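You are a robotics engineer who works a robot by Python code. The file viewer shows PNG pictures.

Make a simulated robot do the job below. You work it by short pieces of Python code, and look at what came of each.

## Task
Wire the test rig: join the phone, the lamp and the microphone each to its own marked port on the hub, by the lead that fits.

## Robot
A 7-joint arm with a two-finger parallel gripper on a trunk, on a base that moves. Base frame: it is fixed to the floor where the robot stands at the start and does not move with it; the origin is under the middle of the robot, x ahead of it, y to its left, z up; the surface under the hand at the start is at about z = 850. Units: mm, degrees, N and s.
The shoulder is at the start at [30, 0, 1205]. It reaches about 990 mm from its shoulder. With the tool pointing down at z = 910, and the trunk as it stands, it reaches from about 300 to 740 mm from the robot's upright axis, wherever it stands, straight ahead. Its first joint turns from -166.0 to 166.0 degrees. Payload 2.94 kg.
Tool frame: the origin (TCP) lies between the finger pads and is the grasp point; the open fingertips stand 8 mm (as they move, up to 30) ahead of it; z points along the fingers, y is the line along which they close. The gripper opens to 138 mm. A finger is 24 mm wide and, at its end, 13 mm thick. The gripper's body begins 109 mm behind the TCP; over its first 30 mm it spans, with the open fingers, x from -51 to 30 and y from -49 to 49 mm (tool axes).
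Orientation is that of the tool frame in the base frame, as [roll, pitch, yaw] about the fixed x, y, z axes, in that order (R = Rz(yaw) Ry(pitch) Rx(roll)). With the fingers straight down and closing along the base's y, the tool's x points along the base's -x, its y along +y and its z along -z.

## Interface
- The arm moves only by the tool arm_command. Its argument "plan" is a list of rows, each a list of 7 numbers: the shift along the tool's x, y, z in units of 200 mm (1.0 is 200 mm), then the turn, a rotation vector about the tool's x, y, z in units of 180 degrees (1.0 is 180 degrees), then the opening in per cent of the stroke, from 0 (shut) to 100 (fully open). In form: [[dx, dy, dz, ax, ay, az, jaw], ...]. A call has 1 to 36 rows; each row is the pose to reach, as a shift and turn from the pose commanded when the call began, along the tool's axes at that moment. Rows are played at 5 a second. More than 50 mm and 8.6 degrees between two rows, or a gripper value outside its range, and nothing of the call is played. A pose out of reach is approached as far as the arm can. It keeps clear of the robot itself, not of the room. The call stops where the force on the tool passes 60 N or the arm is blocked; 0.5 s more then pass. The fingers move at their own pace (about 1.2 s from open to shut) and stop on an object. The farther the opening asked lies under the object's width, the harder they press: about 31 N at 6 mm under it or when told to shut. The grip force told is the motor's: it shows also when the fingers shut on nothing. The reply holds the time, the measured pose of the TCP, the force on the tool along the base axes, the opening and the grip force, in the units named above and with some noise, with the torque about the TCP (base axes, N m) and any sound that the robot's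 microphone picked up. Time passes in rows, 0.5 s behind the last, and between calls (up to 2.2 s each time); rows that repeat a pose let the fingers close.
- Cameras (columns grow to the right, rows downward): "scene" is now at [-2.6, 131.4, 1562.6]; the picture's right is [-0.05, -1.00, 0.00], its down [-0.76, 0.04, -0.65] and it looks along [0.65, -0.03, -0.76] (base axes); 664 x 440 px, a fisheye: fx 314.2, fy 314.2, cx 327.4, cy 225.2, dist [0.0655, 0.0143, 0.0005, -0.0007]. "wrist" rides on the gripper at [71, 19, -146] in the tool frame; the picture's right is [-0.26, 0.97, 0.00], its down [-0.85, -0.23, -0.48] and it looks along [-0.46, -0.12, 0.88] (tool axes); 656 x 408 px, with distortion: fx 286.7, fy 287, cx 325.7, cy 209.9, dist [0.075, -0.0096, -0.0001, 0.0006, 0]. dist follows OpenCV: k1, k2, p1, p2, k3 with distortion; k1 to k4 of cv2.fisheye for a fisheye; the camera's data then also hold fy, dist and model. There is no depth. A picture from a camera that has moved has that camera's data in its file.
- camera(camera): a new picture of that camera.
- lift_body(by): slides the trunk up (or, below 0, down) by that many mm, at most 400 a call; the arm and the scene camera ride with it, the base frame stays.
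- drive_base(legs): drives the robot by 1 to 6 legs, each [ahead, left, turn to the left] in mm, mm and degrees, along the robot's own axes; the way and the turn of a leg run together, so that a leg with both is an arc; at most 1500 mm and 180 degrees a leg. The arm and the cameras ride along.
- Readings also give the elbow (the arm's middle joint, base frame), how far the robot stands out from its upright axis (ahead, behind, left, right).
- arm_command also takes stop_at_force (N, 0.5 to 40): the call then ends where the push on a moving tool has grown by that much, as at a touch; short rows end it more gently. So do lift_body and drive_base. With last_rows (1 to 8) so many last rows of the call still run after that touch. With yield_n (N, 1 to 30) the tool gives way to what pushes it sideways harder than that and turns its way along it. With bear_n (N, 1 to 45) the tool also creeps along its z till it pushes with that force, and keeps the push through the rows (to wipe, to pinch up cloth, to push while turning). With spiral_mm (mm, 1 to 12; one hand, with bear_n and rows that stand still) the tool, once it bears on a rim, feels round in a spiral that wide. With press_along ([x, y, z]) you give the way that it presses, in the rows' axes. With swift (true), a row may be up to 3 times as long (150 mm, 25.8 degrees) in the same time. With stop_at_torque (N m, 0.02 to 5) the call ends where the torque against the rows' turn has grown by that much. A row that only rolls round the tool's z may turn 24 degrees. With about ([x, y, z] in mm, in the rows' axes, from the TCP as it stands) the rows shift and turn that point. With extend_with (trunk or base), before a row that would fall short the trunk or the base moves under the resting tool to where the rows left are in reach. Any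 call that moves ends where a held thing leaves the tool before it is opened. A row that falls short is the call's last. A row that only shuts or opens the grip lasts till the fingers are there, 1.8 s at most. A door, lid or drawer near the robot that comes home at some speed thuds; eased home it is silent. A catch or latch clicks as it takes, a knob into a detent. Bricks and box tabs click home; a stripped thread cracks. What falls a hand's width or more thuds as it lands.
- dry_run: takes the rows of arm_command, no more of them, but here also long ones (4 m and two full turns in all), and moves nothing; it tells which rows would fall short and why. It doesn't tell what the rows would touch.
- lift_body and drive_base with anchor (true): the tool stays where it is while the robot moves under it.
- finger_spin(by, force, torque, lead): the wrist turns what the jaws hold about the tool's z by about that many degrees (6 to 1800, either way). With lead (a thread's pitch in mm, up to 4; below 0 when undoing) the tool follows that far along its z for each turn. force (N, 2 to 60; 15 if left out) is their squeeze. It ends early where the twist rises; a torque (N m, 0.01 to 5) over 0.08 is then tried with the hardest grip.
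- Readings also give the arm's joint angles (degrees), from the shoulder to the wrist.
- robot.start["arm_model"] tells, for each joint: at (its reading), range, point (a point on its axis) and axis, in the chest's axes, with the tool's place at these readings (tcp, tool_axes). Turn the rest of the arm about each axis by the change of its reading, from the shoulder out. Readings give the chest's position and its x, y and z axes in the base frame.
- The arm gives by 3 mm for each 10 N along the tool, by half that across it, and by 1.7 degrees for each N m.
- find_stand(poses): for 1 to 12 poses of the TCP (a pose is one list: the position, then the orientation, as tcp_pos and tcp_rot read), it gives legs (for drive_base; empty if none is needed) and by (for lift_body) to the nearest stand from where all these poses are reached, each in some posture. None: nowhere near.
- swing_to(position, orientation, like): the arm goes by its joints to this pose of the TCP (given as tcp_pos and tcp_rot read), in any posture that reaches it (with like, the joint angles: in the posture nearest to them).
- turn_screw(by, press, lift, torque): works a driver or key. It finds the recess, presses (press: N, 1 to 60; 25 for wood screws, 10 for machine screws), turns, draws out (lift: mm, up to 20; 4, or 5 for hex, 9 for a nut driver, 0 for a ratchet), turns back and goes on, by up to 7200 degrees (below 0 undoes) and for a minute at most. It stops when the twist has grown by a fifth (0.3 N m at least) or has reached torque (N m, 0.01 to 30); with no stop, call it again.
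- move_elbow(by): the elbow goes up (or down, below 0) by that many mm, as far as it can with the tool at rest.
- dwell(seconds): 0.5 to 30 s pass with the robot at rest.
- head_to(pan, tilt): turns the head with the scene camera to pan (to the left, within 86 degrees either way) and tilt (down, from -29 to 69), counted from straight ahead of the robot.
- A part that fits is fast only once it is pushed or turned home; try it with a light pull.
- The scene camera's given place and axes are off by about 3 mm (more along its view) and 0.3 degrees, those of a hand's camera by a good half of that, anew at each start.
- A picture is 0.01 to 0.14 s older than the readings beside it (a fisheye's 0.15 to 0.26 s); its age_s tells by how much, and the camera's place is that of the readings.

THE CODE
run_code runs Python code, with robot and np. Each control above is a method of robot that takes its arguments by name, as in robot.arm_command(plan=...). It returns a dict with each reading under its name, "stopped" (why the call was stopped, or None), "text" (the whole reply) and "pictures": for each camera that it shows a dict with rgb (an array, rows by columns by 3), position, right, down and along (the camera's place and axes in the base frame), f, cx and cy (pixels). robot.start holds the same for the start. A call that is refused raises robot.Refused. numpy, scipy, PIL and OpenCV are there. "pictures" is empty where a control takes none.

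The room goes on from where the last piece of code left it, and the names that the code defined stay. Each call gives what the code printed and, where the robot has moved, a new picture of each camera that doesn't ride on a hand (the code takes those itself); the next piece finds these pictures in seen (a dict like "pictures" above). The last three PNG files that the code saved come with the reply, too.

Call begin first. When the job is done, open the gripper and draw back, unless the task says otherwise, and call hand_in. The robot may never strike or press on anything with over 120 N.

Request:
begin()

```text
The code runs in /workdir/runs/start0.
t: 0.0
tcp_pos: [399.4, 38.4, 1131.7]
tcp_rot: [-180.0, 0.0, -180.0]
force: [0.0, -0.4, 0.1]
ft_torque: [0.01, 0.05, -0.01]
width: 138.0
grasp_force: 0.3
joint angles: [-15.9, 3.8, -10.3, 118.5, 0.8, 57.7, 5.2]
elbow: [88.0, 12.0, 1559.9]
trunk travel left (down, up): [-425.0, 29.0]
robot x, y, heading: [-3.9, 3.6, -0.2]
stands out: [451.0, 283.0, 283.0, 283.0]
chest position: [0.2, 0.8, 1206.0]
chest axes: [[1.0, 0.0, 0.0], [0.0, 1.0, 0.0], [0.0, 0.0, 1.0]]
head pan, tilt: [-2.7, 49.5]
at 0 s; pictures: scene
```

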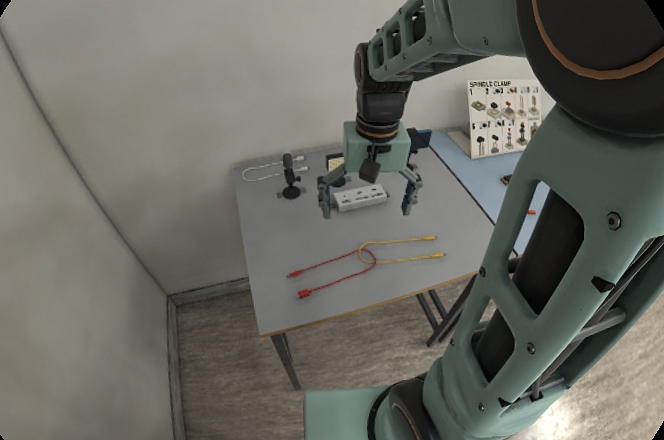

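```python
from PIL import Image
import cv2
print(robot.start.keys())
print(robot.start['arm_model'])
print({k:v for k,v in robot.start['pictures']['scene'].items() if k!='rgb'})
r=robot.camera(camera='wrist')
print(r['text'])
p=r['pictures']['wrist']
print({k:v for k,v in p.items() if k!='rgb'})
Image.fromarray(p['rgb']).resize((1312,816),Image.LANCZOS).save('w.png')
s=robot.start['pictures']['scene']['rgb']
Image.fromarray(s[100:340,210:530]).resize((1280,960),Image.LANCZOS).save('s.png')
```

```text
dict_keys(['stopped', 'text', 't', 'tcp_pos', 'tcp_rot', 'force', 'ft_torque', 'width', 'grasp_force', 'joint angles', 'elbow', 'trunk travel left (down, up)', 'robot x, y, heading', 'stands out', 'chest position', 'chest axes', 'head pan, tilt', 'pictures', 'arm_model'])
{'at': [-15.9, 3.78, -10.33, 118.55, 0.81, 57.74, 5.16], 'range': [[-164.0, 164.0], [-84.0, 118.0], [-147.0, 147.0], [2.0, 147.0], [-164.0, 164.0], [-115.0, 115.0], [-172.0, 172.0]], 'point': [[30.0, 0.0, -140.0], [30.0, 0.0, 0.0], [36.9, 2.0, 107.8], [86.8, 9.8, 357.0], [199.3, 20.4, 326.1], [399.7, 38.5, 199.1], [399.7, 38.5, 129.1]], 'axis': [[0.0, 0.0, -1.0], [-0.2739, 0.9618, 0.0], [0.0635, 0.0181, 0.9978], [-0.0973, 0.9952, -0.0118], [0.8421, 0.076, -0.5339], [-0.0898, 0.996, 0.0001], [-0.0001, 0.0001, -1.0]], 'slides': [False, False, False, False, False, False, False], 'tcp': [399.7, 38.5, -72.9], 'tool_axes': [[-1.0, 0.0001, 0.0001], [0.0001, 1.0, 0.0001], [-0.0001, 0.0001, -1.0]]}
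{'position': array([  -2.6,  131.4, 1562.6]), 'right': array([-0.0464, -0.9989,  0.    ]), 'down': array([-0.7593,  0.0353, -0.6498]), 'along': array([ 0.6491, -0.0302, -0.7601]), 'f': 314.2, 'cx': 327.4, 'cy': 225.2, 'fy': 314.2, 'dist': array([ 0.0655,  0.0143,  0.0005, -0.0007]), 'model': 'fisheye', 'age_s': 0.235}
taken
{'position': array([ 328.2,   57.4, 1277.7]), 'right': array([2.625e-01, 9.650e-01, 2.000e-04]), 'down': array([ 0.8482, -0.2307,  0.4767]), 'along': array([ 0.4601, -0.1249, -0.879 ]), 'f': 286.7, 'cx': 325.7, 'cy': 209.9, 'fy': 287.0, 'dist': array([ 0.075 , -0.0096, -0.0001,  0.0006,  0.    ]), 'model': 'radial', 'age_s': 0.039}
at 0 s; pictures: w.png, s.png
```

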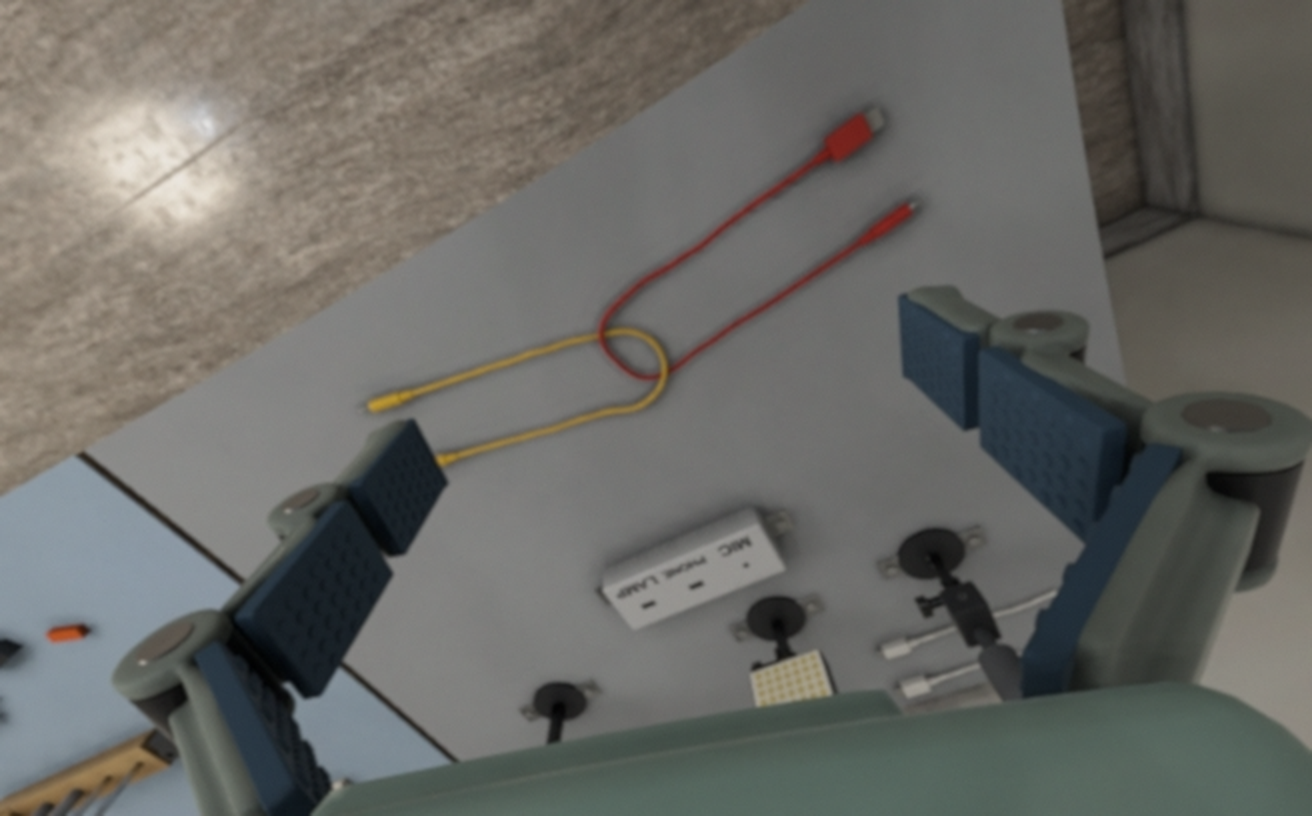

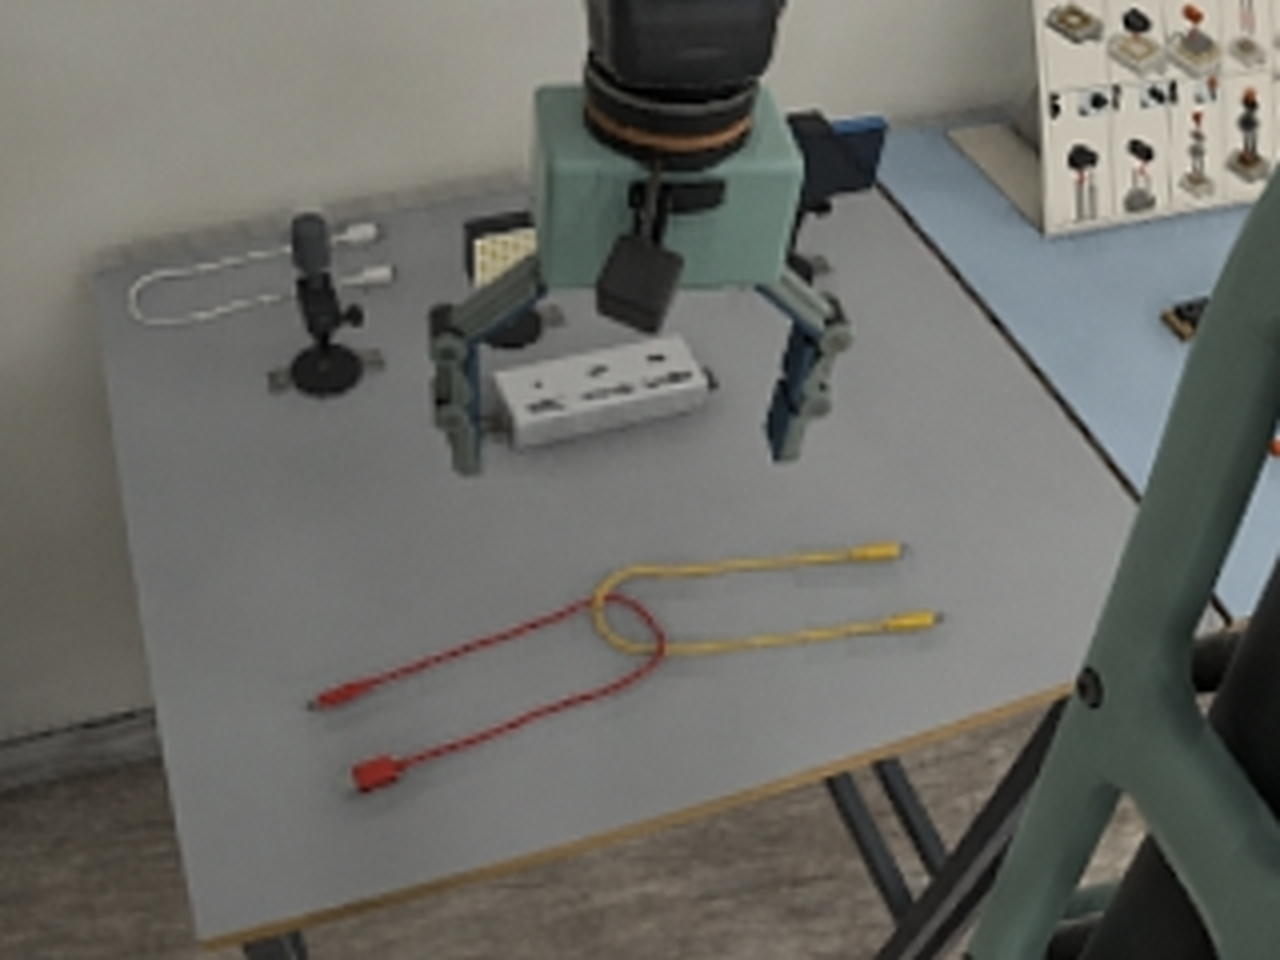

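```python
from scipy.spatial.transform import Rotation as Rot
from scipy.optimize import least_squares
import pickle, time, os
np.set_printoptions(precision=2,suppress=True,linewidth=160)
def RPY(r): return Rot.from_euler('xyz',r,degrees=True).as_matrix()
def toRPY(R): return Rot.from_matrix(R).as_euler('xyz',degrees=True)
def Kof(p): return np.array([[p['f'],0,p['cx']],[0,p.get('fy',p['f']),p['cy']],[0,0,1.]])
def Rof(p): return np.array([p['right'],p['down'],p['along']],float)
def rays(p,uv):
    uv=np.array(uv,float).reshape(-1,1,2)
    if p['model']=='fisheye': n=cv2.fisheye.undistortPoints(uv,Kof(p),np.array(p['dist'],float))
    else: n=cv2.undistortPointsIter(uv,Kof(p),np.array(p['dist'],float),None,None,(3,50,1e-9))
    n=n.reshape(-1,2); d=np.c_[n,np.ones(len(n))]@Rof(p)
    return d/np.linalg.norm(d,axis=1)[:,None]
def proj(p,X):
    X=np.array(X,float).reshape(-1,3); c=(X-p['position'])@Rof(p).T
    if p['model']=='fisheye': uv,_=cv2.fisheye.projectPoints(c.reshape(-1,1,3),np.zeros(3),np.zeros(3),Kof(p),np.array(p['dist'],float))
    else: uv,_=cv2.projectPoints(c,np.zeros(3),np.zeros(3),Kof(p),np.array(p['dist'],float))
    return uv.reshape(-1,2)
def onz(p,uv,z):
    d=rays(p,uv); o=np.array(p['position']); return o+d*((z-o[2])/d[:,2])[:,None]
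def tri(obs):
    A=np.zeros((3,3));b=np.zeros(3)
    for p,uv in obs:
        d=rays(p,uv)[0];M=np.eye(3)-np.outer(d,d);A+=M;b+=M@p['position']
    X=np.linalg.solve(A,b)
    return X,[ (proj(p,X)[0]-np.array(uv)).round(1).tolist() for p,uv in obs]
S0=robot.start['pictures']['scene']; W0=p
def sc(u,v): return (210+(u+.5)/4-.5,100+(v+.5)/4-.5)
def wc(u,v): return ((u+.5)/2-.5,(v+.5)/2-.5)
for n,a,b in [('micport',(538,385),(746,565)),('phoneport',(598,371),(697,585)),('lampport',(658,357),(649,604)),('redbig',(375,773),(850,137)),('redsmall',(340,694),(893,220)),('yel',(912,621),(385,402)),('micbase',(326,368),(931,552)),('white1',(375,275),(897,649)),('white2',(362,233),(915,688)),('cross',(662,649),(603,334))]:
    print(n,tri([(S0,sc(*a)),(W0,wc(*b))]))
print(onz(S0,[(259,335),(233,166),(430,143),(495,224),(480,272)],850))
```

```text
micport (array([735.89,  42.5 , 843.89]), [[-0.1, -0.2], [-0.2, -0.2]])
phoneport (array([758.13, -11.  , 835.66]), [[0.1, 0.0], [0.1, 0.1]])
lampport (array([715.79, -50.24, 890.19]), [[0.2, -0.1], [0.3, -0.2]])
redbig (array([381.43, 175.7 , 852.37]), [[-0.4, -0.2], [-0.9, -0.2]])
redsmall (array([440.27, 198.62, 855.04]), [[-0.4, -0.3], [-0.9, -0.3]])
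yel (array([ 473.09, -201.79,  861.76]), [[0.4, -0.3], [0.6, -0.6]])
micbase (array([765.52, 217.07, 842.6 ]), [[0.0, -0.0], [0.0, -0.0]])
white1 (array([896.7 , 176.94, 836.74]), [[0.1, -0.6], [-0.1, -1.1]])
white2 (array([950.99, 188.67, 844.92]), [[0.3, -0.8], [0.0, -1.5]])
cross (array([467.85, -20.71, 850.12]), [[-0.2, 0.0], [-0.3, 0.1]])
[[ 270.    281.7   850.  ]
 [ 910.42  439.06  850.  ]
 [1028.25 -336.58  850.  ]
 [ 585.85 -439.57  850.  ]
 [ 412.61 -318.52  850.  ]]
at 0 s; pictures: none, as the robot has not moved
```

```python
ST={'last':robot.start}
PICS={}
def upd(r):
    if 'tcp_pos' in r: ST['last']=r
    return r
def pose():
    r=ST['last']; return np.array(r['tcp_pos'],float),RPY(r['tcp_rot'])
def jawpc(w): return float(np.clip(w/138*100,0,100))
ST['jaw']=100.
def brief(r):
    print('t',r.get('t'),'pos',r['tcp_pos'],'rot',r['tcp_rot'],'F',r['force'],'T',r['ft_torque'],'w',r['width'],'g',r['grasp_force'],'stop',r['stopped'])
    ex=[l for l in r['text'].split('\n') if not l.split(':')[0] in ('t','tcp_pos','tcp_rot','force','ft_torque','width','grasp_force','joint angles','elbow','trunk travel left (down, up)','robot x, y, heading','stands out','chest position','chest axes','head pan, tilt')]
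    if ex: print('   ',' | '.join(ex))
def mkrows(P0,R0,way,step=35,astep=6,jaw=None):
    # way: list of (P,R)
    rows=[];Pa,Ra=P0,R0
    j=ST['jaw'] if jaw is None else jaw
    for P,R in way:
        P=np.array(P,float); rv=Rot.from_matrix(Ra.T@R).as_rotvec()
        n=max(1,int(np.ceil(max(np.linalg.norm(P-Pa)/step,np.degrees(np.linalg.norm(rv))/astep)-1e-6)))
        for i in range(1,n+1):
            Pi=Pa+(P-Pa)*i/n; Ri=Ra@Rot.from_rotvec(rv*i/n).as_matrix()
            rows.append((Pi,Ri,j))
        Pa,Ra=P,R
    return rows
def rel(P0,R0,rows):
    return [[float(x) for x in list(R0.T@(P-P0)/200)+list(Rot.from_matrix(R0.T@R).as_rotvec()/np.pi)+[j]] for P,R,j in rows]
ST['cmd']=pose()
def goway(way,step=35,astep=6,jaw=None,hold=0,q=False,**kw):
    P0,R0=ST['cmd']
    rows=mkrows(P0,R0,way,step,astep,jaw)
    rows+= [rows[-1]]*hold
    if jaw is not None: ST['jaw']=jaw
    while rows:
        ch,rows=rows[:36],rows[36:]
        P0,R0=ST['cmd']
        r=upd(robot.arm_command(plan=rel(P0,R0,ch),**kw))
        if r['stopped'] or any(k in kw for k in ('bear_n','yield_n')):
            ST['cmd']=pose(); break
        ST['cmd']=(ch[-1][0],ch[-1][1])
        Pm,Rm=pose()
        if np.linalg.norm(Pm-ST['cmd'][0])>8:
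            print('!! off by',Pm-ST['cmd'][0]); ST['cmd']=pose(); break
    if not q: brief(r)
    return r
def go(P=None,R=None,**kw):
    P0,R0=ST['cmd']
    return goway([(P0 if P is None else np.array(P,float),R0 if R is None else R)],**kw)
def dry(way):
    P0,R0=ST['cmd']
    r=robot.dry_run(plan=rel(P0,R0,[(np.array(P,float),R,ST['jaw']) for P,R in way])); print(r['text']); return r
def Rz(a): return Rot.from_euler('z',a,degrees=True).as_matrix()
def Ry(a): return Rot.from_euler('y',a,degrees=True).as_matrix()
def Rx(a): return Rot.from_euler('x',a,degrees=True).as_matrix()
RD=np.diag([-1.,1,-1])
def snap(name,cam='wrist',save=True,scale=2):
    r=robot.camera(camera=cam); p=dict(r['pictures'][cam]); p['tcp']=pose(); p['width']=ST['last']['width']; PICS[name]=p
    if save: Image.fromarray(p['rgb']).resize((p['rgb'].shape[1]*scale,p['rgb'].shape[0]*scale),Image.BICUBIC).save(name+'.png')
    return p
from PIL import ImageDraw
def crop(p,c,hw,hh=None,name='c',scale=None,marks=None,grid=10,gain=1,gamma=1,ret=False):
    if isinstance(p,str): p=PICS[p]
    hh=hh or hw; c=np.round(c).astype(int)
    x0,y0=c[0]-hw,c[1]-hh
    scale=scale or max(1,int(min(1200/(2*hw),900/(2*hh))))
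    a=p['rgb']
    if gain!=1 or gamma!=1: a=(np.clip((a/255.*gain),0,1)**gamma*255).astype(np.uint8)
    im=Image.fromarray(a).crop((x0,y0,x0+2*hw,y0+2*hh)).resize((2*hw*scale,2*hh*scale),Image.BICUBIC)
    d=ImageDraw.Draw(im)
    if grid:
        for x in range((x0//grid+1)*grid,x0+2*hw,grid):
            X=(x-x0+.5)*scale; d.line([(X,0),(X,8)],fill=(0,255,255)); d.text((X+2,8),str(x),fill=(0,255,255))
        for y in range((y0//grid+1)*grid,y0+2*hh,grid):
            Y=(y-y0+.5)*scale; d.line([(0,Y),(8,Y)],fill=(0,255,255)); d.text((10,Y-5),str(y),fill=(0,255,255))
    if marks is not None:
        for u,v in np.array(marks).reshape(-1,2):
            X,Y=(u-x0+.5)*scale,(v-y0+.5)*scale
            d.line([(X-5,Y),(X+5,Y)],fill=(0,255,0)); d.line([(X,Y-5),(X,Y+5)],fill=(0,255,0))
    if ret: return im
    im.save(name+'.png'); print(name,'origin',x0,y0,'scale',scale)
r=go([560,20,1170],RD@Ry(0))
snap('a1')
```

```text
t 1.5 pos [560.4, 19.2, 1169.1] rot [179.9, -0.2, 180.0] F [-0.2, 0.1, -0.4] T [-0.03, -0.01, 0.03] w 138.0 g 0.0 stop None
    joints allow a turn about the tool's z of: [210.0, -210.0]
at 2 s; pictures: scene, a1.png
```

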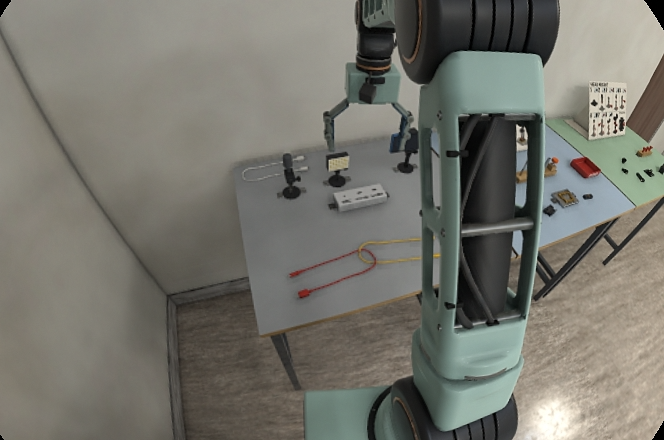

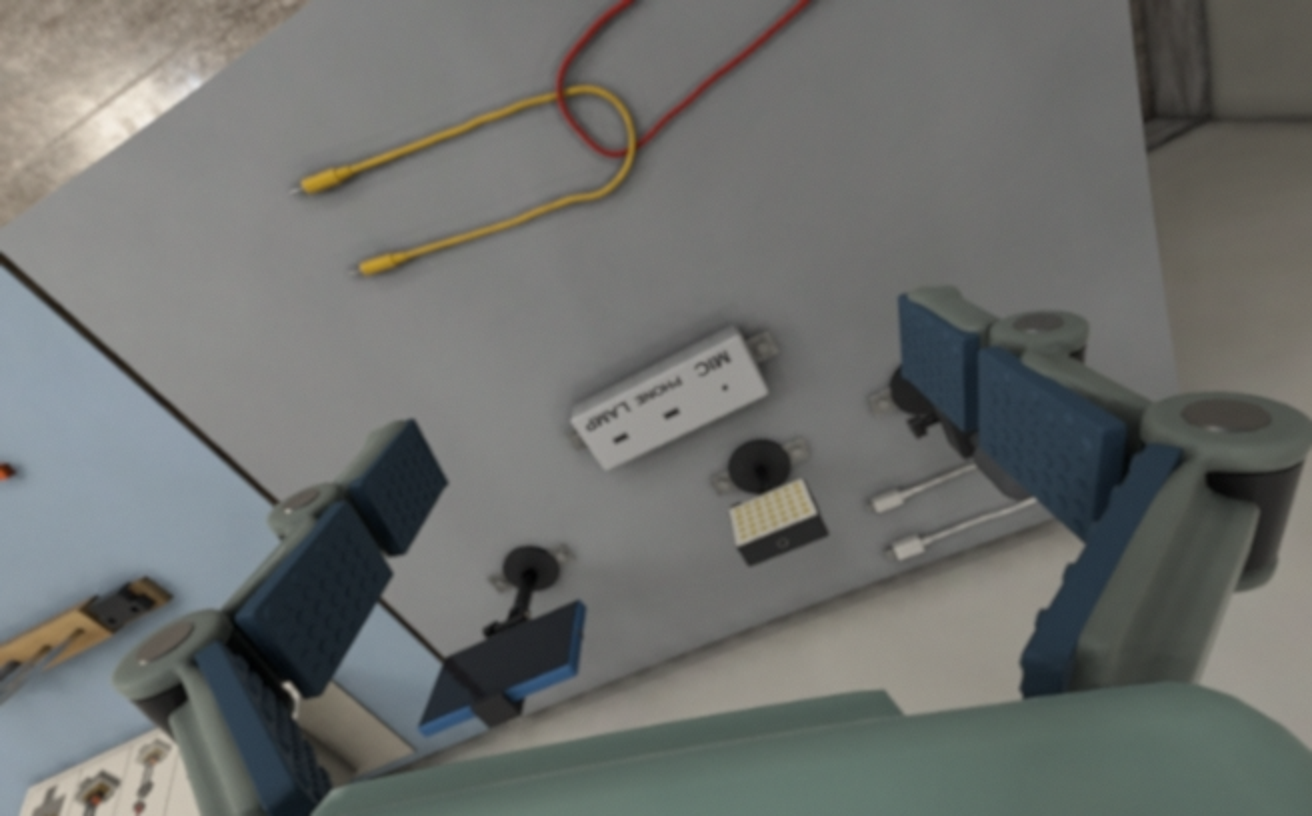

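```python
r=go([600,220,1170],RD)
snap('a2')
r=go([600,-180,1170],RD)
snap('a3')
```

```text
t 3.2 pos [599.6, 219.7, 1171.7] rot [-179.8, -0.2, -179.9] F [-1.2, -0.3, 0.2] T [-0.03, 0.0, -0.02] w 138.0 g 0.1 stop None
    joints allow a turn about the tool's z of: [170.0, -210.0]
t 6.0 pos [600.8, -178.6, 1168.1] rot [179.7, 0.0, 179.9] F [-0.4, 0.8, 0.1] T [-0.07, -0.02, 0.0] w 138.0 g 0.0 stop None
    joints allow a turn about the tool's z of: [210.0, -160.0]
at 6 s; pictures: scene, a2.png, a3.png
```

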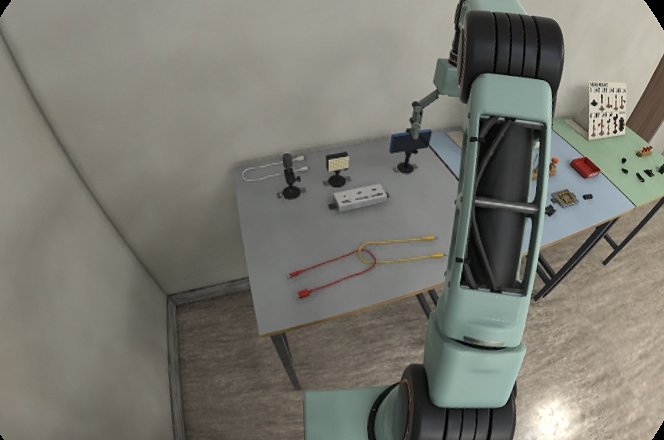

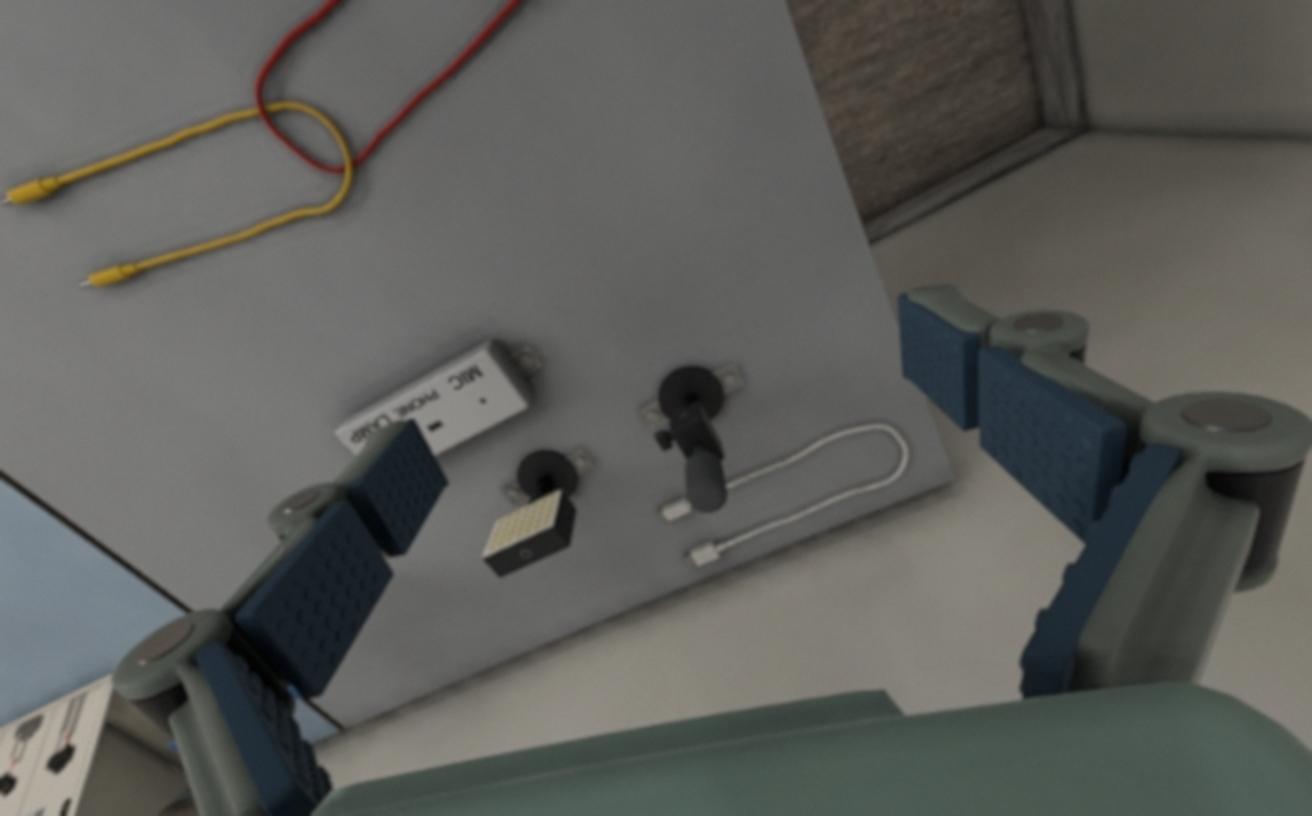

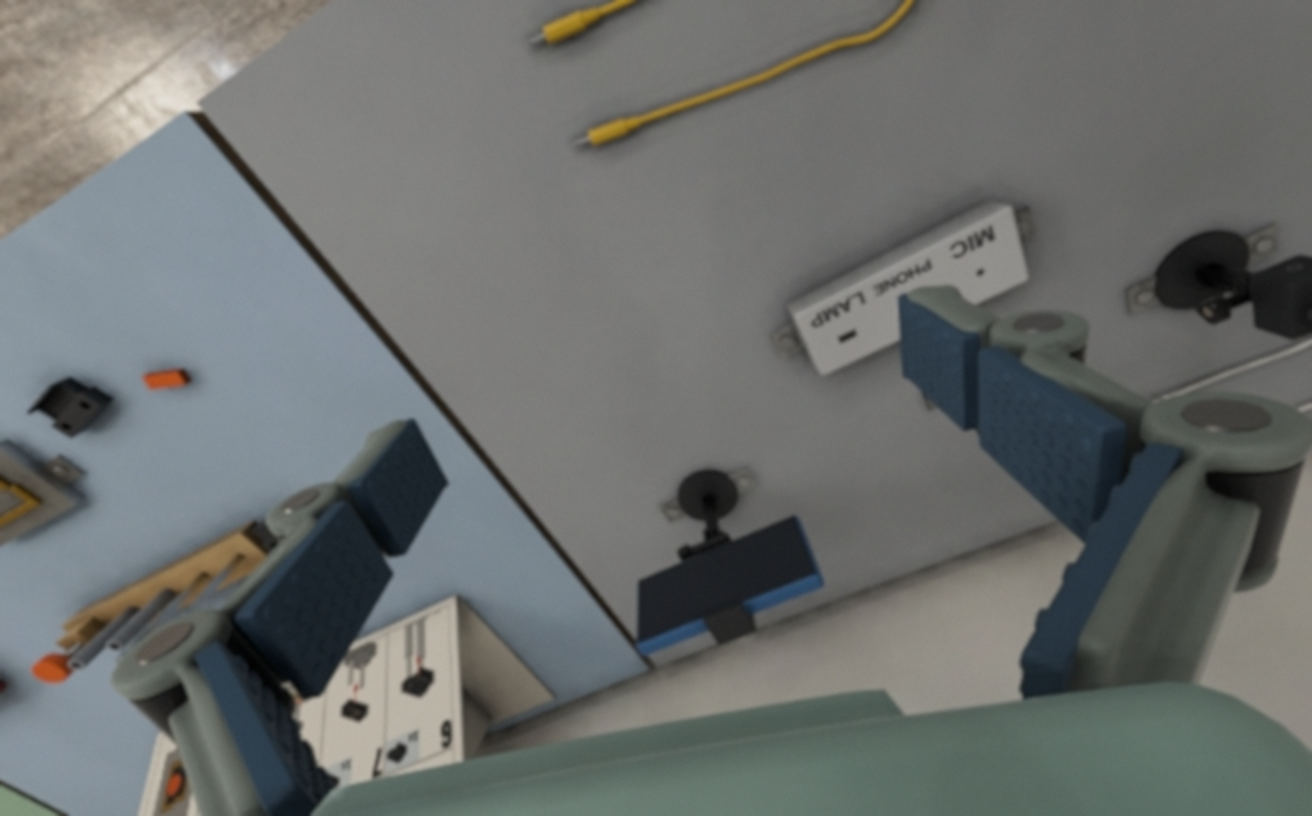

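```python
def T2(**kw):
    X,e=tri([(PICS[k],wc(*v)) for k,v in kw.items()]); return X.round(1),e
print('micport',T2(a1=(725,387),a2=(483,401),a3=(980,272)))
print('phoneport',T2(a1=(671,413),a2=(435,426)))
print('lampport',T2(a1=(621,438),a3=(847,336)))
print('hubc1',T2(a1=(736,332),a2=(490,344),a3=(1011,206)))
print('hubc2',T2(a1=(767,391),a2=(528,404),a3=(1028,278)))
print('hubc3',T2(a1=(606,470),a3=(823,376)))
print('hubc4',T2(a1=(572,418),a2=(335,433),a3=(792,313)))
print('lamp top ring',T2(a1=(783,544),a2=(525,554)))
print('lamp corner',T2(a1=(737,546),a2=(484,557)),T2(a1=(817,513),a2=(553,524)),T2(a1=(804,480),a2=(560,491)),T2(a1=(828,534),a2=(571,543)))
print('phone',T2(a1=(579,603),a3=(797,517)),T2(a1=(571,664),a3=(818,573)),T2(a1=(420,725),a3=(637,643)))
print('phone base',T2(a1=(531,568),a3=(708,495)))
print('lamp base',T2(a1=(759,465),a2=(547,476)))
print('mic base',T2(a2=(691,394),a3=(1202,270)))
print('mic top',T2(a1=(1012,474),a2=(707,491)))
print('yel',T2(a1=(320,182),a2=(24,193),a3=(564,28)),T2(a1=(378,265),a2=(105,276),a3=(608,133)))
print('white',T2(a1=(888,500),a2=(676,511)),T2(a1=(907,546),a2=(705,555)))
```

```text
micport (array([699.6,  45.2, 882.9]), [[0.1, -0.1], [-0.2, -0.3], [0.0, 0.5]])
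phoneport (array([712.5,  -4.4, 881.2]), [[0.0, 0.1], [0.0, -0.1]])
lampport (array([722.2, -51.9, 884.6]), [[-0.2, -0.3], [0.2, 0.4]])
hubc1 (array([658.1,  66.3, 875.7]), [[1.8, -0.3], [-0.7, 1.1], [-1.5, -0.8]])
hubc2 (array([714.1,  78.9, 879.7]), [[0.5, -0.1], [-0.2, 0.1], [-0.4, 0.0]])
hubc3 (array([750.6, -74.1, 884.9]), [[-0.0, -0.1], [0.1, 0.1]])
hubc4 (array([695.7, -88.9, 879.2]), [[-0.5, 0.1], [-0.0, -1.2], [0.6, 1.2]])
lamp top ring (array([804. ,  59.9, 963.6]), [[-0.0, -0.3], [0.0, 0.4]])
lamp corner (array([801.6,  24.7, 958.5]), [[-0.0, -0.2], [0.0, 0.2]]) (array([784.1,  89.9, 959.8]), [[-0.0, -0.3], [0.0, 0.3]]) (array([782. ,  90. , 918.6]), [[0.0, -0.2], [0.0, 0.2]]) (array([808.9,  95.8, 956.5]), [[-0.0, -0.5], [0.0, 0.5]])
phone (array([ 837.6, -121.5,  945.9]), [[-0.2, -0.7], [0.4, 0.8]]) (array([ 839.4, -121.1, 1006.4]), [[-0.2, -0.7], [0.4, 0.8]]) (array([ 874.4, -263.5, 1005. ]), [[-0.1, -0.6], [0.2, 0.6]])
phone base (array([ 859.7, -191.2,  860. ]), [[-0.1, -0.3], [0.1, 0.3]])
lamp base (array([802.3,  59.8, 854.1]), [[0.0, 0.2], [0.0, -0.1]])
mic base (array([754.2, 214.3, 853.6]), [[0.1, 0.3], [-0.0, -0.4]])
mic top (array([765.8, 215.2, 983.9]), [[0.2, 0.8], [-0.1, -0.8]])
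yel (array([ 476.4, -201.1,  865.3]), [[0.2, -0.1], [-0.3, -0.1], [-0.1, 0.1]]) (array([ 538.4, -191.5,  864.1]), [[0.0, -0.2], [0.0, 0.2], [-0.1, -0.1]])
white (array([870.1, 171. , 860. ]), [[0.1, 0.6], [-0.0, -0.5]]) (array([936.2, 185.7, 855.4]), [[0.1, 0.6], [-0.0, -0.5]])
at 6 s; pictures: none, as the robot has not moved
```

```python
CAMP=np.array([71,19,-146.])
YAW=13.1
TF=Rz(YAW)  # table frame f,l,z
def fl(f,l,z): return TF@np.array([f,l,z],float)
def tofl(P): return np.array(P)@TF
r=goway([([470,0,1100],RD),([470,150,1000],Rz(YAW)@RD),([450,175,910],Rz(YAW)@RD)])
snap('b1')
print(r['text'])
```

```text
t 9.6 pos [451.0, 175.1, 909.6] rot [-179.8, -0.2, -166.9] F [-0.3, 0.3, 0.1] T [-0.01, -0.02, -0.06] w 138.0 g 0.0 stop None
    joints allow a turn about the tool's z of: [210.0, -230.0]
t: 9.6
tcp_pos: [451.0, 175.1, 909.6]
tcp_rot: [-179.8, -0.2, -166.9]
force: [-0.3, 0.3, 0.1]
ft_torque: [-0.01, -0.02, -0.06]
width: 138.0
grasp_force: 0.0
joint angles: [-23.7, 38.5, -1.3, 111.0, 1.3, 30.9, 8.5]
elbow: [258.6, 103.6, 1467.0]
joints allow a turn about the tool's z of: [210.0, -230.0]
trunk travel left (down, up): [-425.0, 29.0]
robot x, y, heading: [-3.9, 3.6, -0.2]
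stands out: [506.0, 283.0, 283.0, 283.0]
chest position: [0.0, 0.7, 1206.3]
chest axes: [[1.0, 0.0, 0.0002], [0.0, 1.0, 0.0001], [-0.0002, -0.0001, 1.0]]
head pan, tilt: [-2.7, 49.5]
at 10 s; pictures: scene, b1.png
```

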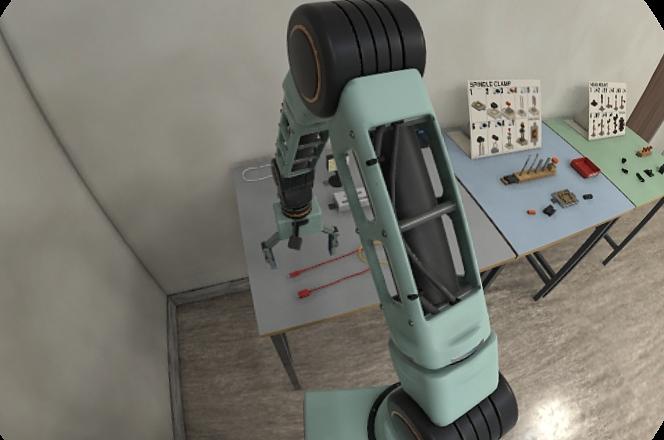

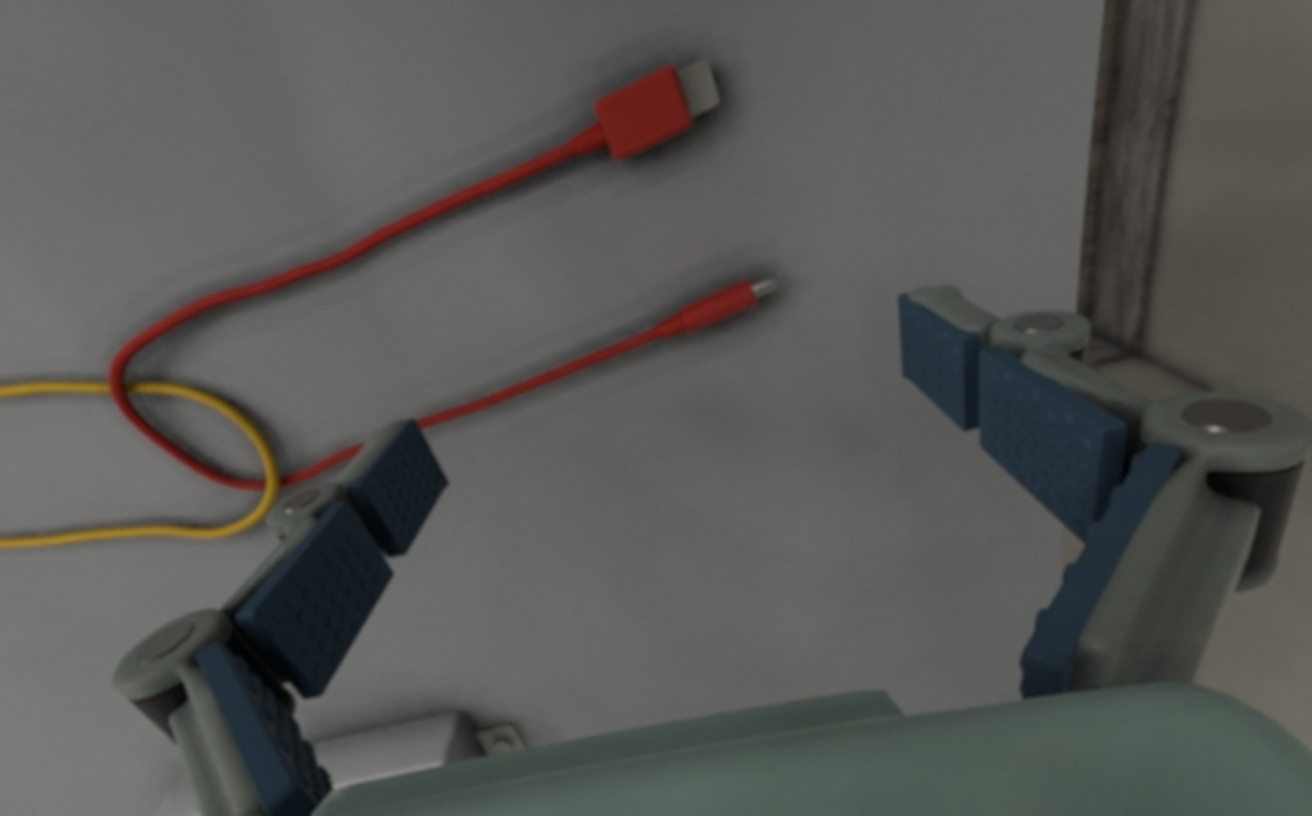

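```python
r=go([440,270,910],Rz(YAW)@RD)
p=snap('b2')
crop('b1',(335,105),70,70,'c1')
crop('b2',proj(p,[410,190,858])[0],70,70,'c2')
```

```text
t 10.6 pos [441.1, 269.7, 909.4] rot [-179.7, -0.2, -166.9] F [0.0, -0.3, 0.1] T [0.04, 0.01, -0.01] w 138.0 g 0.2 stop None
    joints allow a turn about the tool's z of: [200.0, -240.0]
c1 origin 265 35 scale 6
c2 origin 135 58 scale 6
at 11 s; pictures: scene, b2.png, c1.png, c2.png
```

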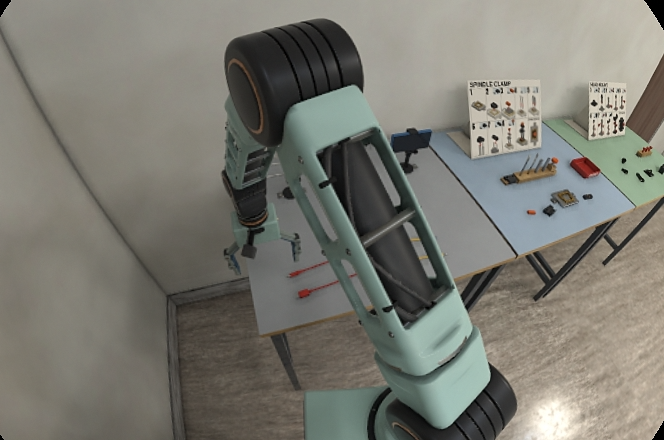

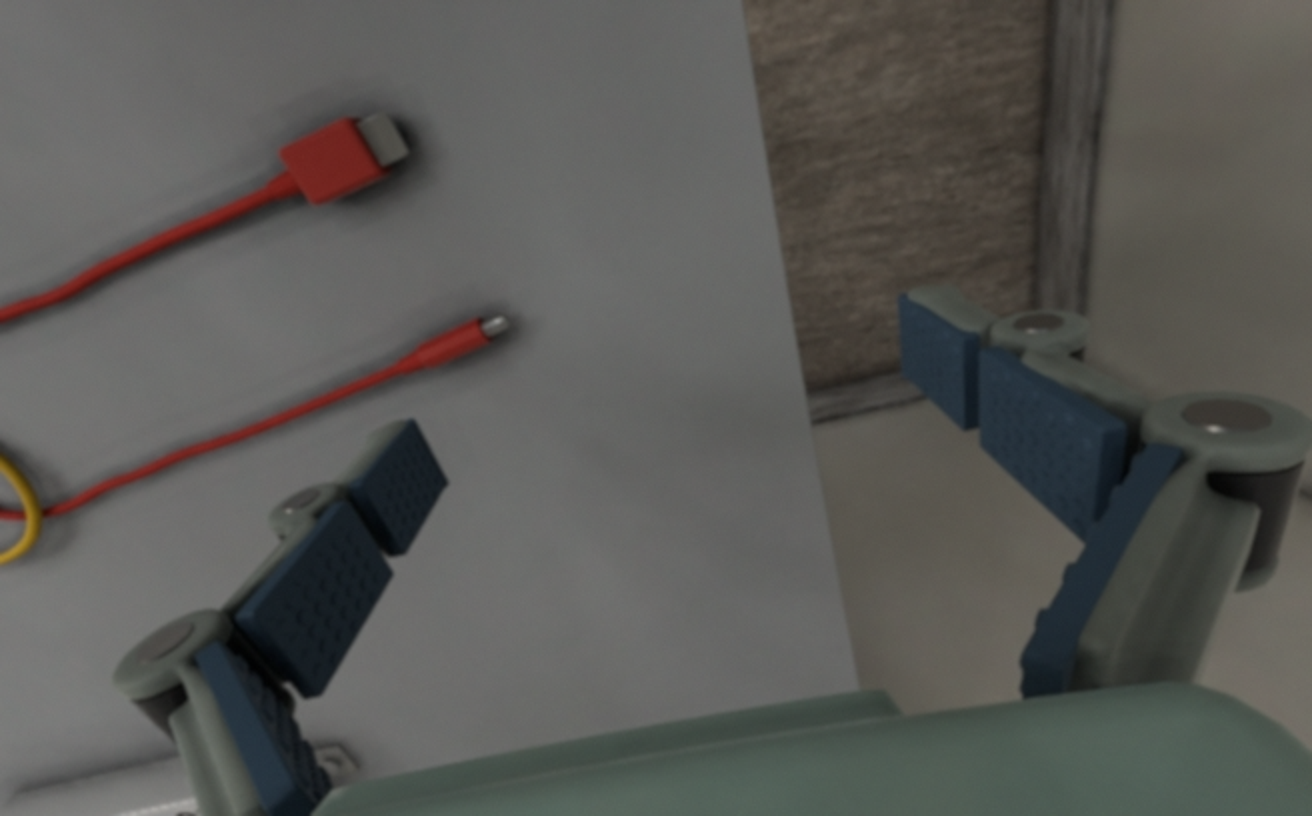

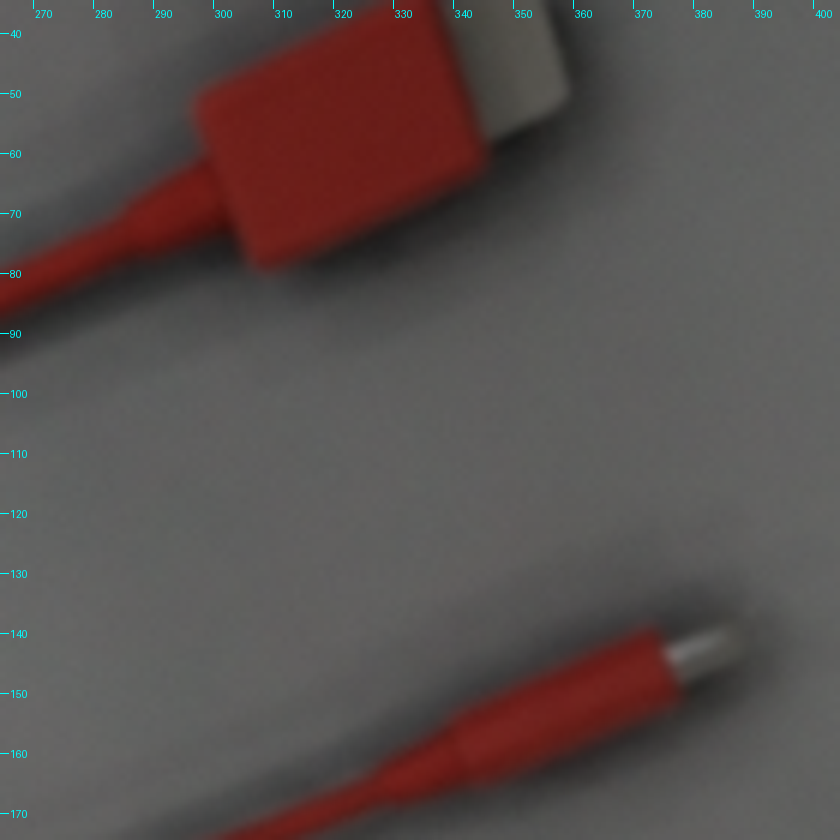

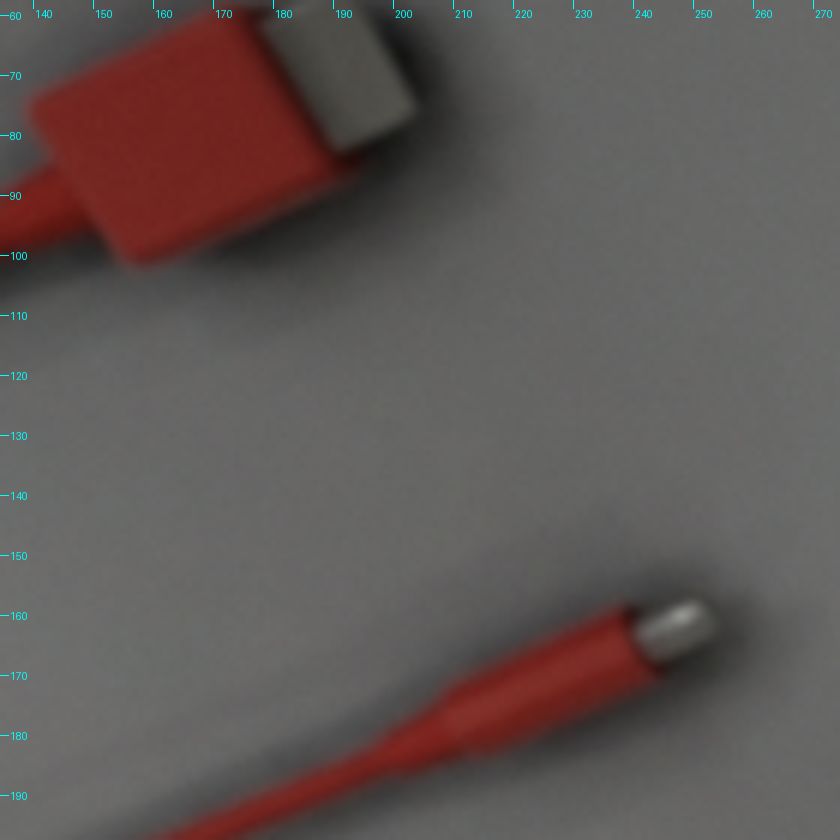

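```python
A=[T2(b1=(595,103),b2=(278,151)),T2(b1=(617,160),b2=(313,205)),T2(b1=(693,123),b2=(380,172)),T2(b1=(673,65),b2=(346,117)),T2(b1=(719,100),b2=(409,152)),T2(b1=(707,59),b2=(384,113))]
for a in A: print(a)
A=np.array([a[0] for a in A])
for i,j in [(0,1),(1,2),(2,3),(3,0),(4,5)]: print(i,j,np.linalg.norm(A[i]-A[j]))
print(T2(b1=(753,291),b2=(483,329)),T2(b1=(778,283),b2=(505,322)),T2(b1=(682,322),b2=(421,357)))
```

```text
(array([378.5, 161.3, 862.5]), [[-0.0, -0.1], [0.0, 0.1]])
(array([393.3, 166.7, 863.3]), [[-0.0, -0.1], [0.0, 0.2]])
(array([384.5, 189.7, 863.4]), [[-0.0, -0.2], [0.1, 0.2]])
(array([370.2, 184. , 863.1]), [[-0.0, -0.4], [0.1, 0.4]])
(array([379.3, 197.6, 858.2]), [[0.0, 0.3], [-0.1, -0.2]])
(array([369.2, 193.8, 860. ]), [[0.0, -0.0], [-0.0, 0.1]])
0 1 15.774663229368796
1 2 24.62620555424648
2 3 15.397077644800008
3 0 24.177262045153082
4 5 10.940292500660124
(array([435.2, 210.3, 860.8]), [[-0.0, -0.3], [0.1, 0.3]]) (array([432.7, 218.5, 861.2]), [[-0.0, -0.3], [0.0, 0.3]]) (array([445.3, 186. , 860.2]), [[-0.0, -0.4], [0.1, 0.4]])
at 11 s; pictures: none, as the robot has not moved
```

```python
def Rt(tilt,yaw=0):
    # tool leaning so that fingers point 'tilt' deg from straight down toward table-frame heading yaw; camera on the low side
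    return Rz(YAW+yaw)@Ry(-tilt)@RD
r=goway([([450,200,1000],Rt(0)),(fl(620,30,1000),Rt(40)),(fl(700,30,950),Rt(45))])
snap('m1')
```

```text
t 13.8 pos [674.4, 187.5, 950.5] rot [-179.7, 44.9, -166.7] F [-0.8, -0.3, 0.7] T [0.02, 0.02, 0.0] w 138.0 g 0.1 stop None
    joints allow a turn about the tool's z of: [300.0, -310.0]
at 14 s; pictures: scene, m1.png
```

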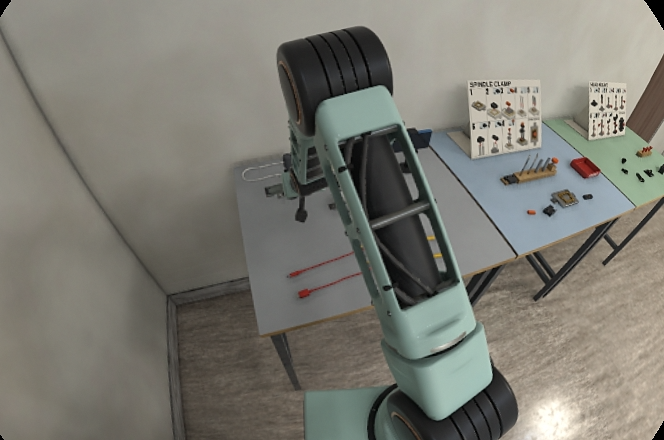

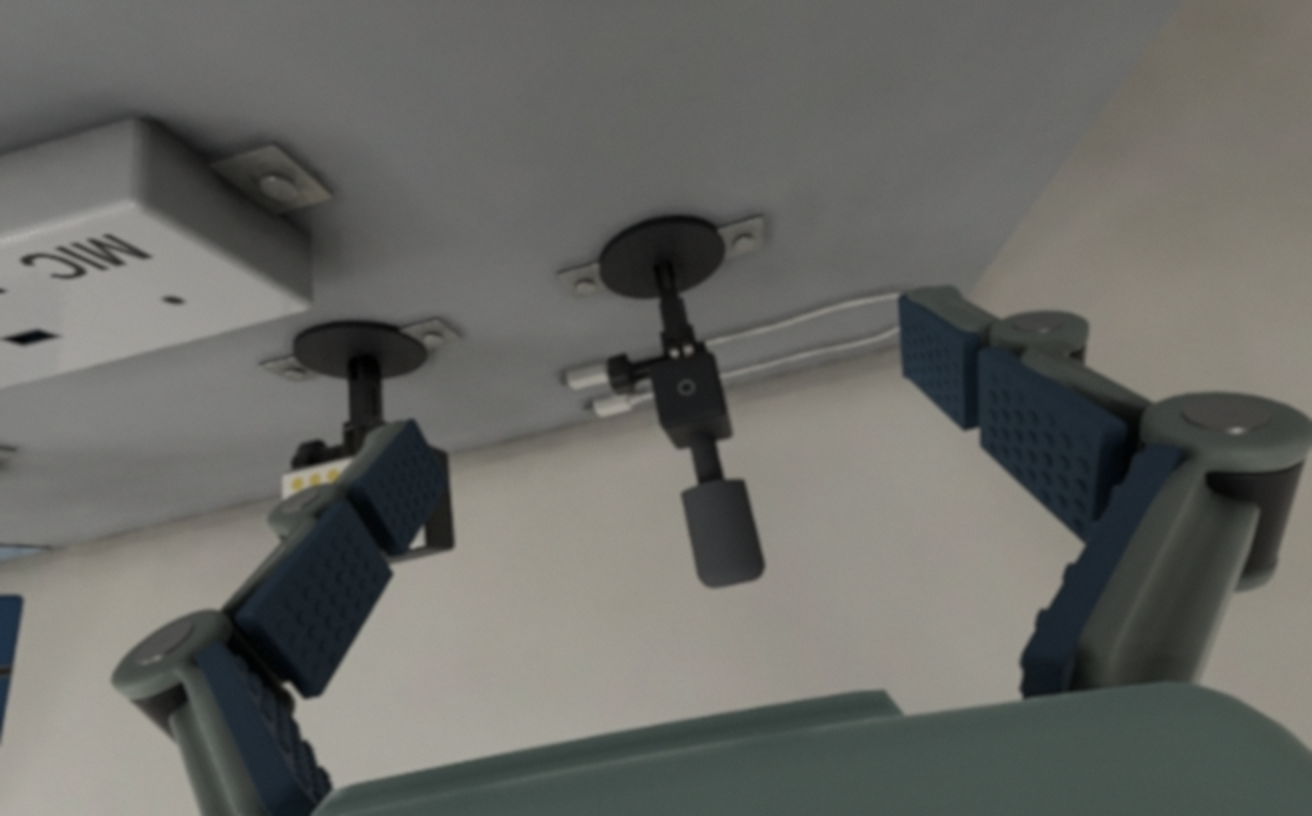

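```python
r=go(fl(715,60,950),Rt(45,-25)); snap('m2',save=False)
r=go(fl(715,10,960),Rt(45,25)); snap('m3',save=False)
Xm=fl(770,37,930)
for k in ['m1','m2','m3']:
    crop(k,proj(PICS[k],Xm)[0],60,70,'c'+k,gamma=0.6)
```

```text
t 15.4 pos [683.4, 221.1, 949.8] rot [179.9, 45.2, 168.1] F [0.5, -0.6, -0.1] T [-0.02, -0.02, -0.03] w 138.0 g 0.1 stop None
    joints allow a turn about the tool's z of: [180.0, -290.0]
t 17.6 pos [694.9, 171.5, 961.0] rot [-179.6, 45.1, -141.8] F [0.2, 0.5, 0.8] T [-0.04, -0.01, -0.03] w 138.0 g 0.1 stop None
    joints allow a turn about the tool's z of: [340.0, -230.0]
cm1 origin 286 132 scale 6
cm2 origin 277 130 scale 6
cm3 origin 274 119 scale 6
at 18 s; pictures: scene, cm1.png, cm2.png, cm3.png
```

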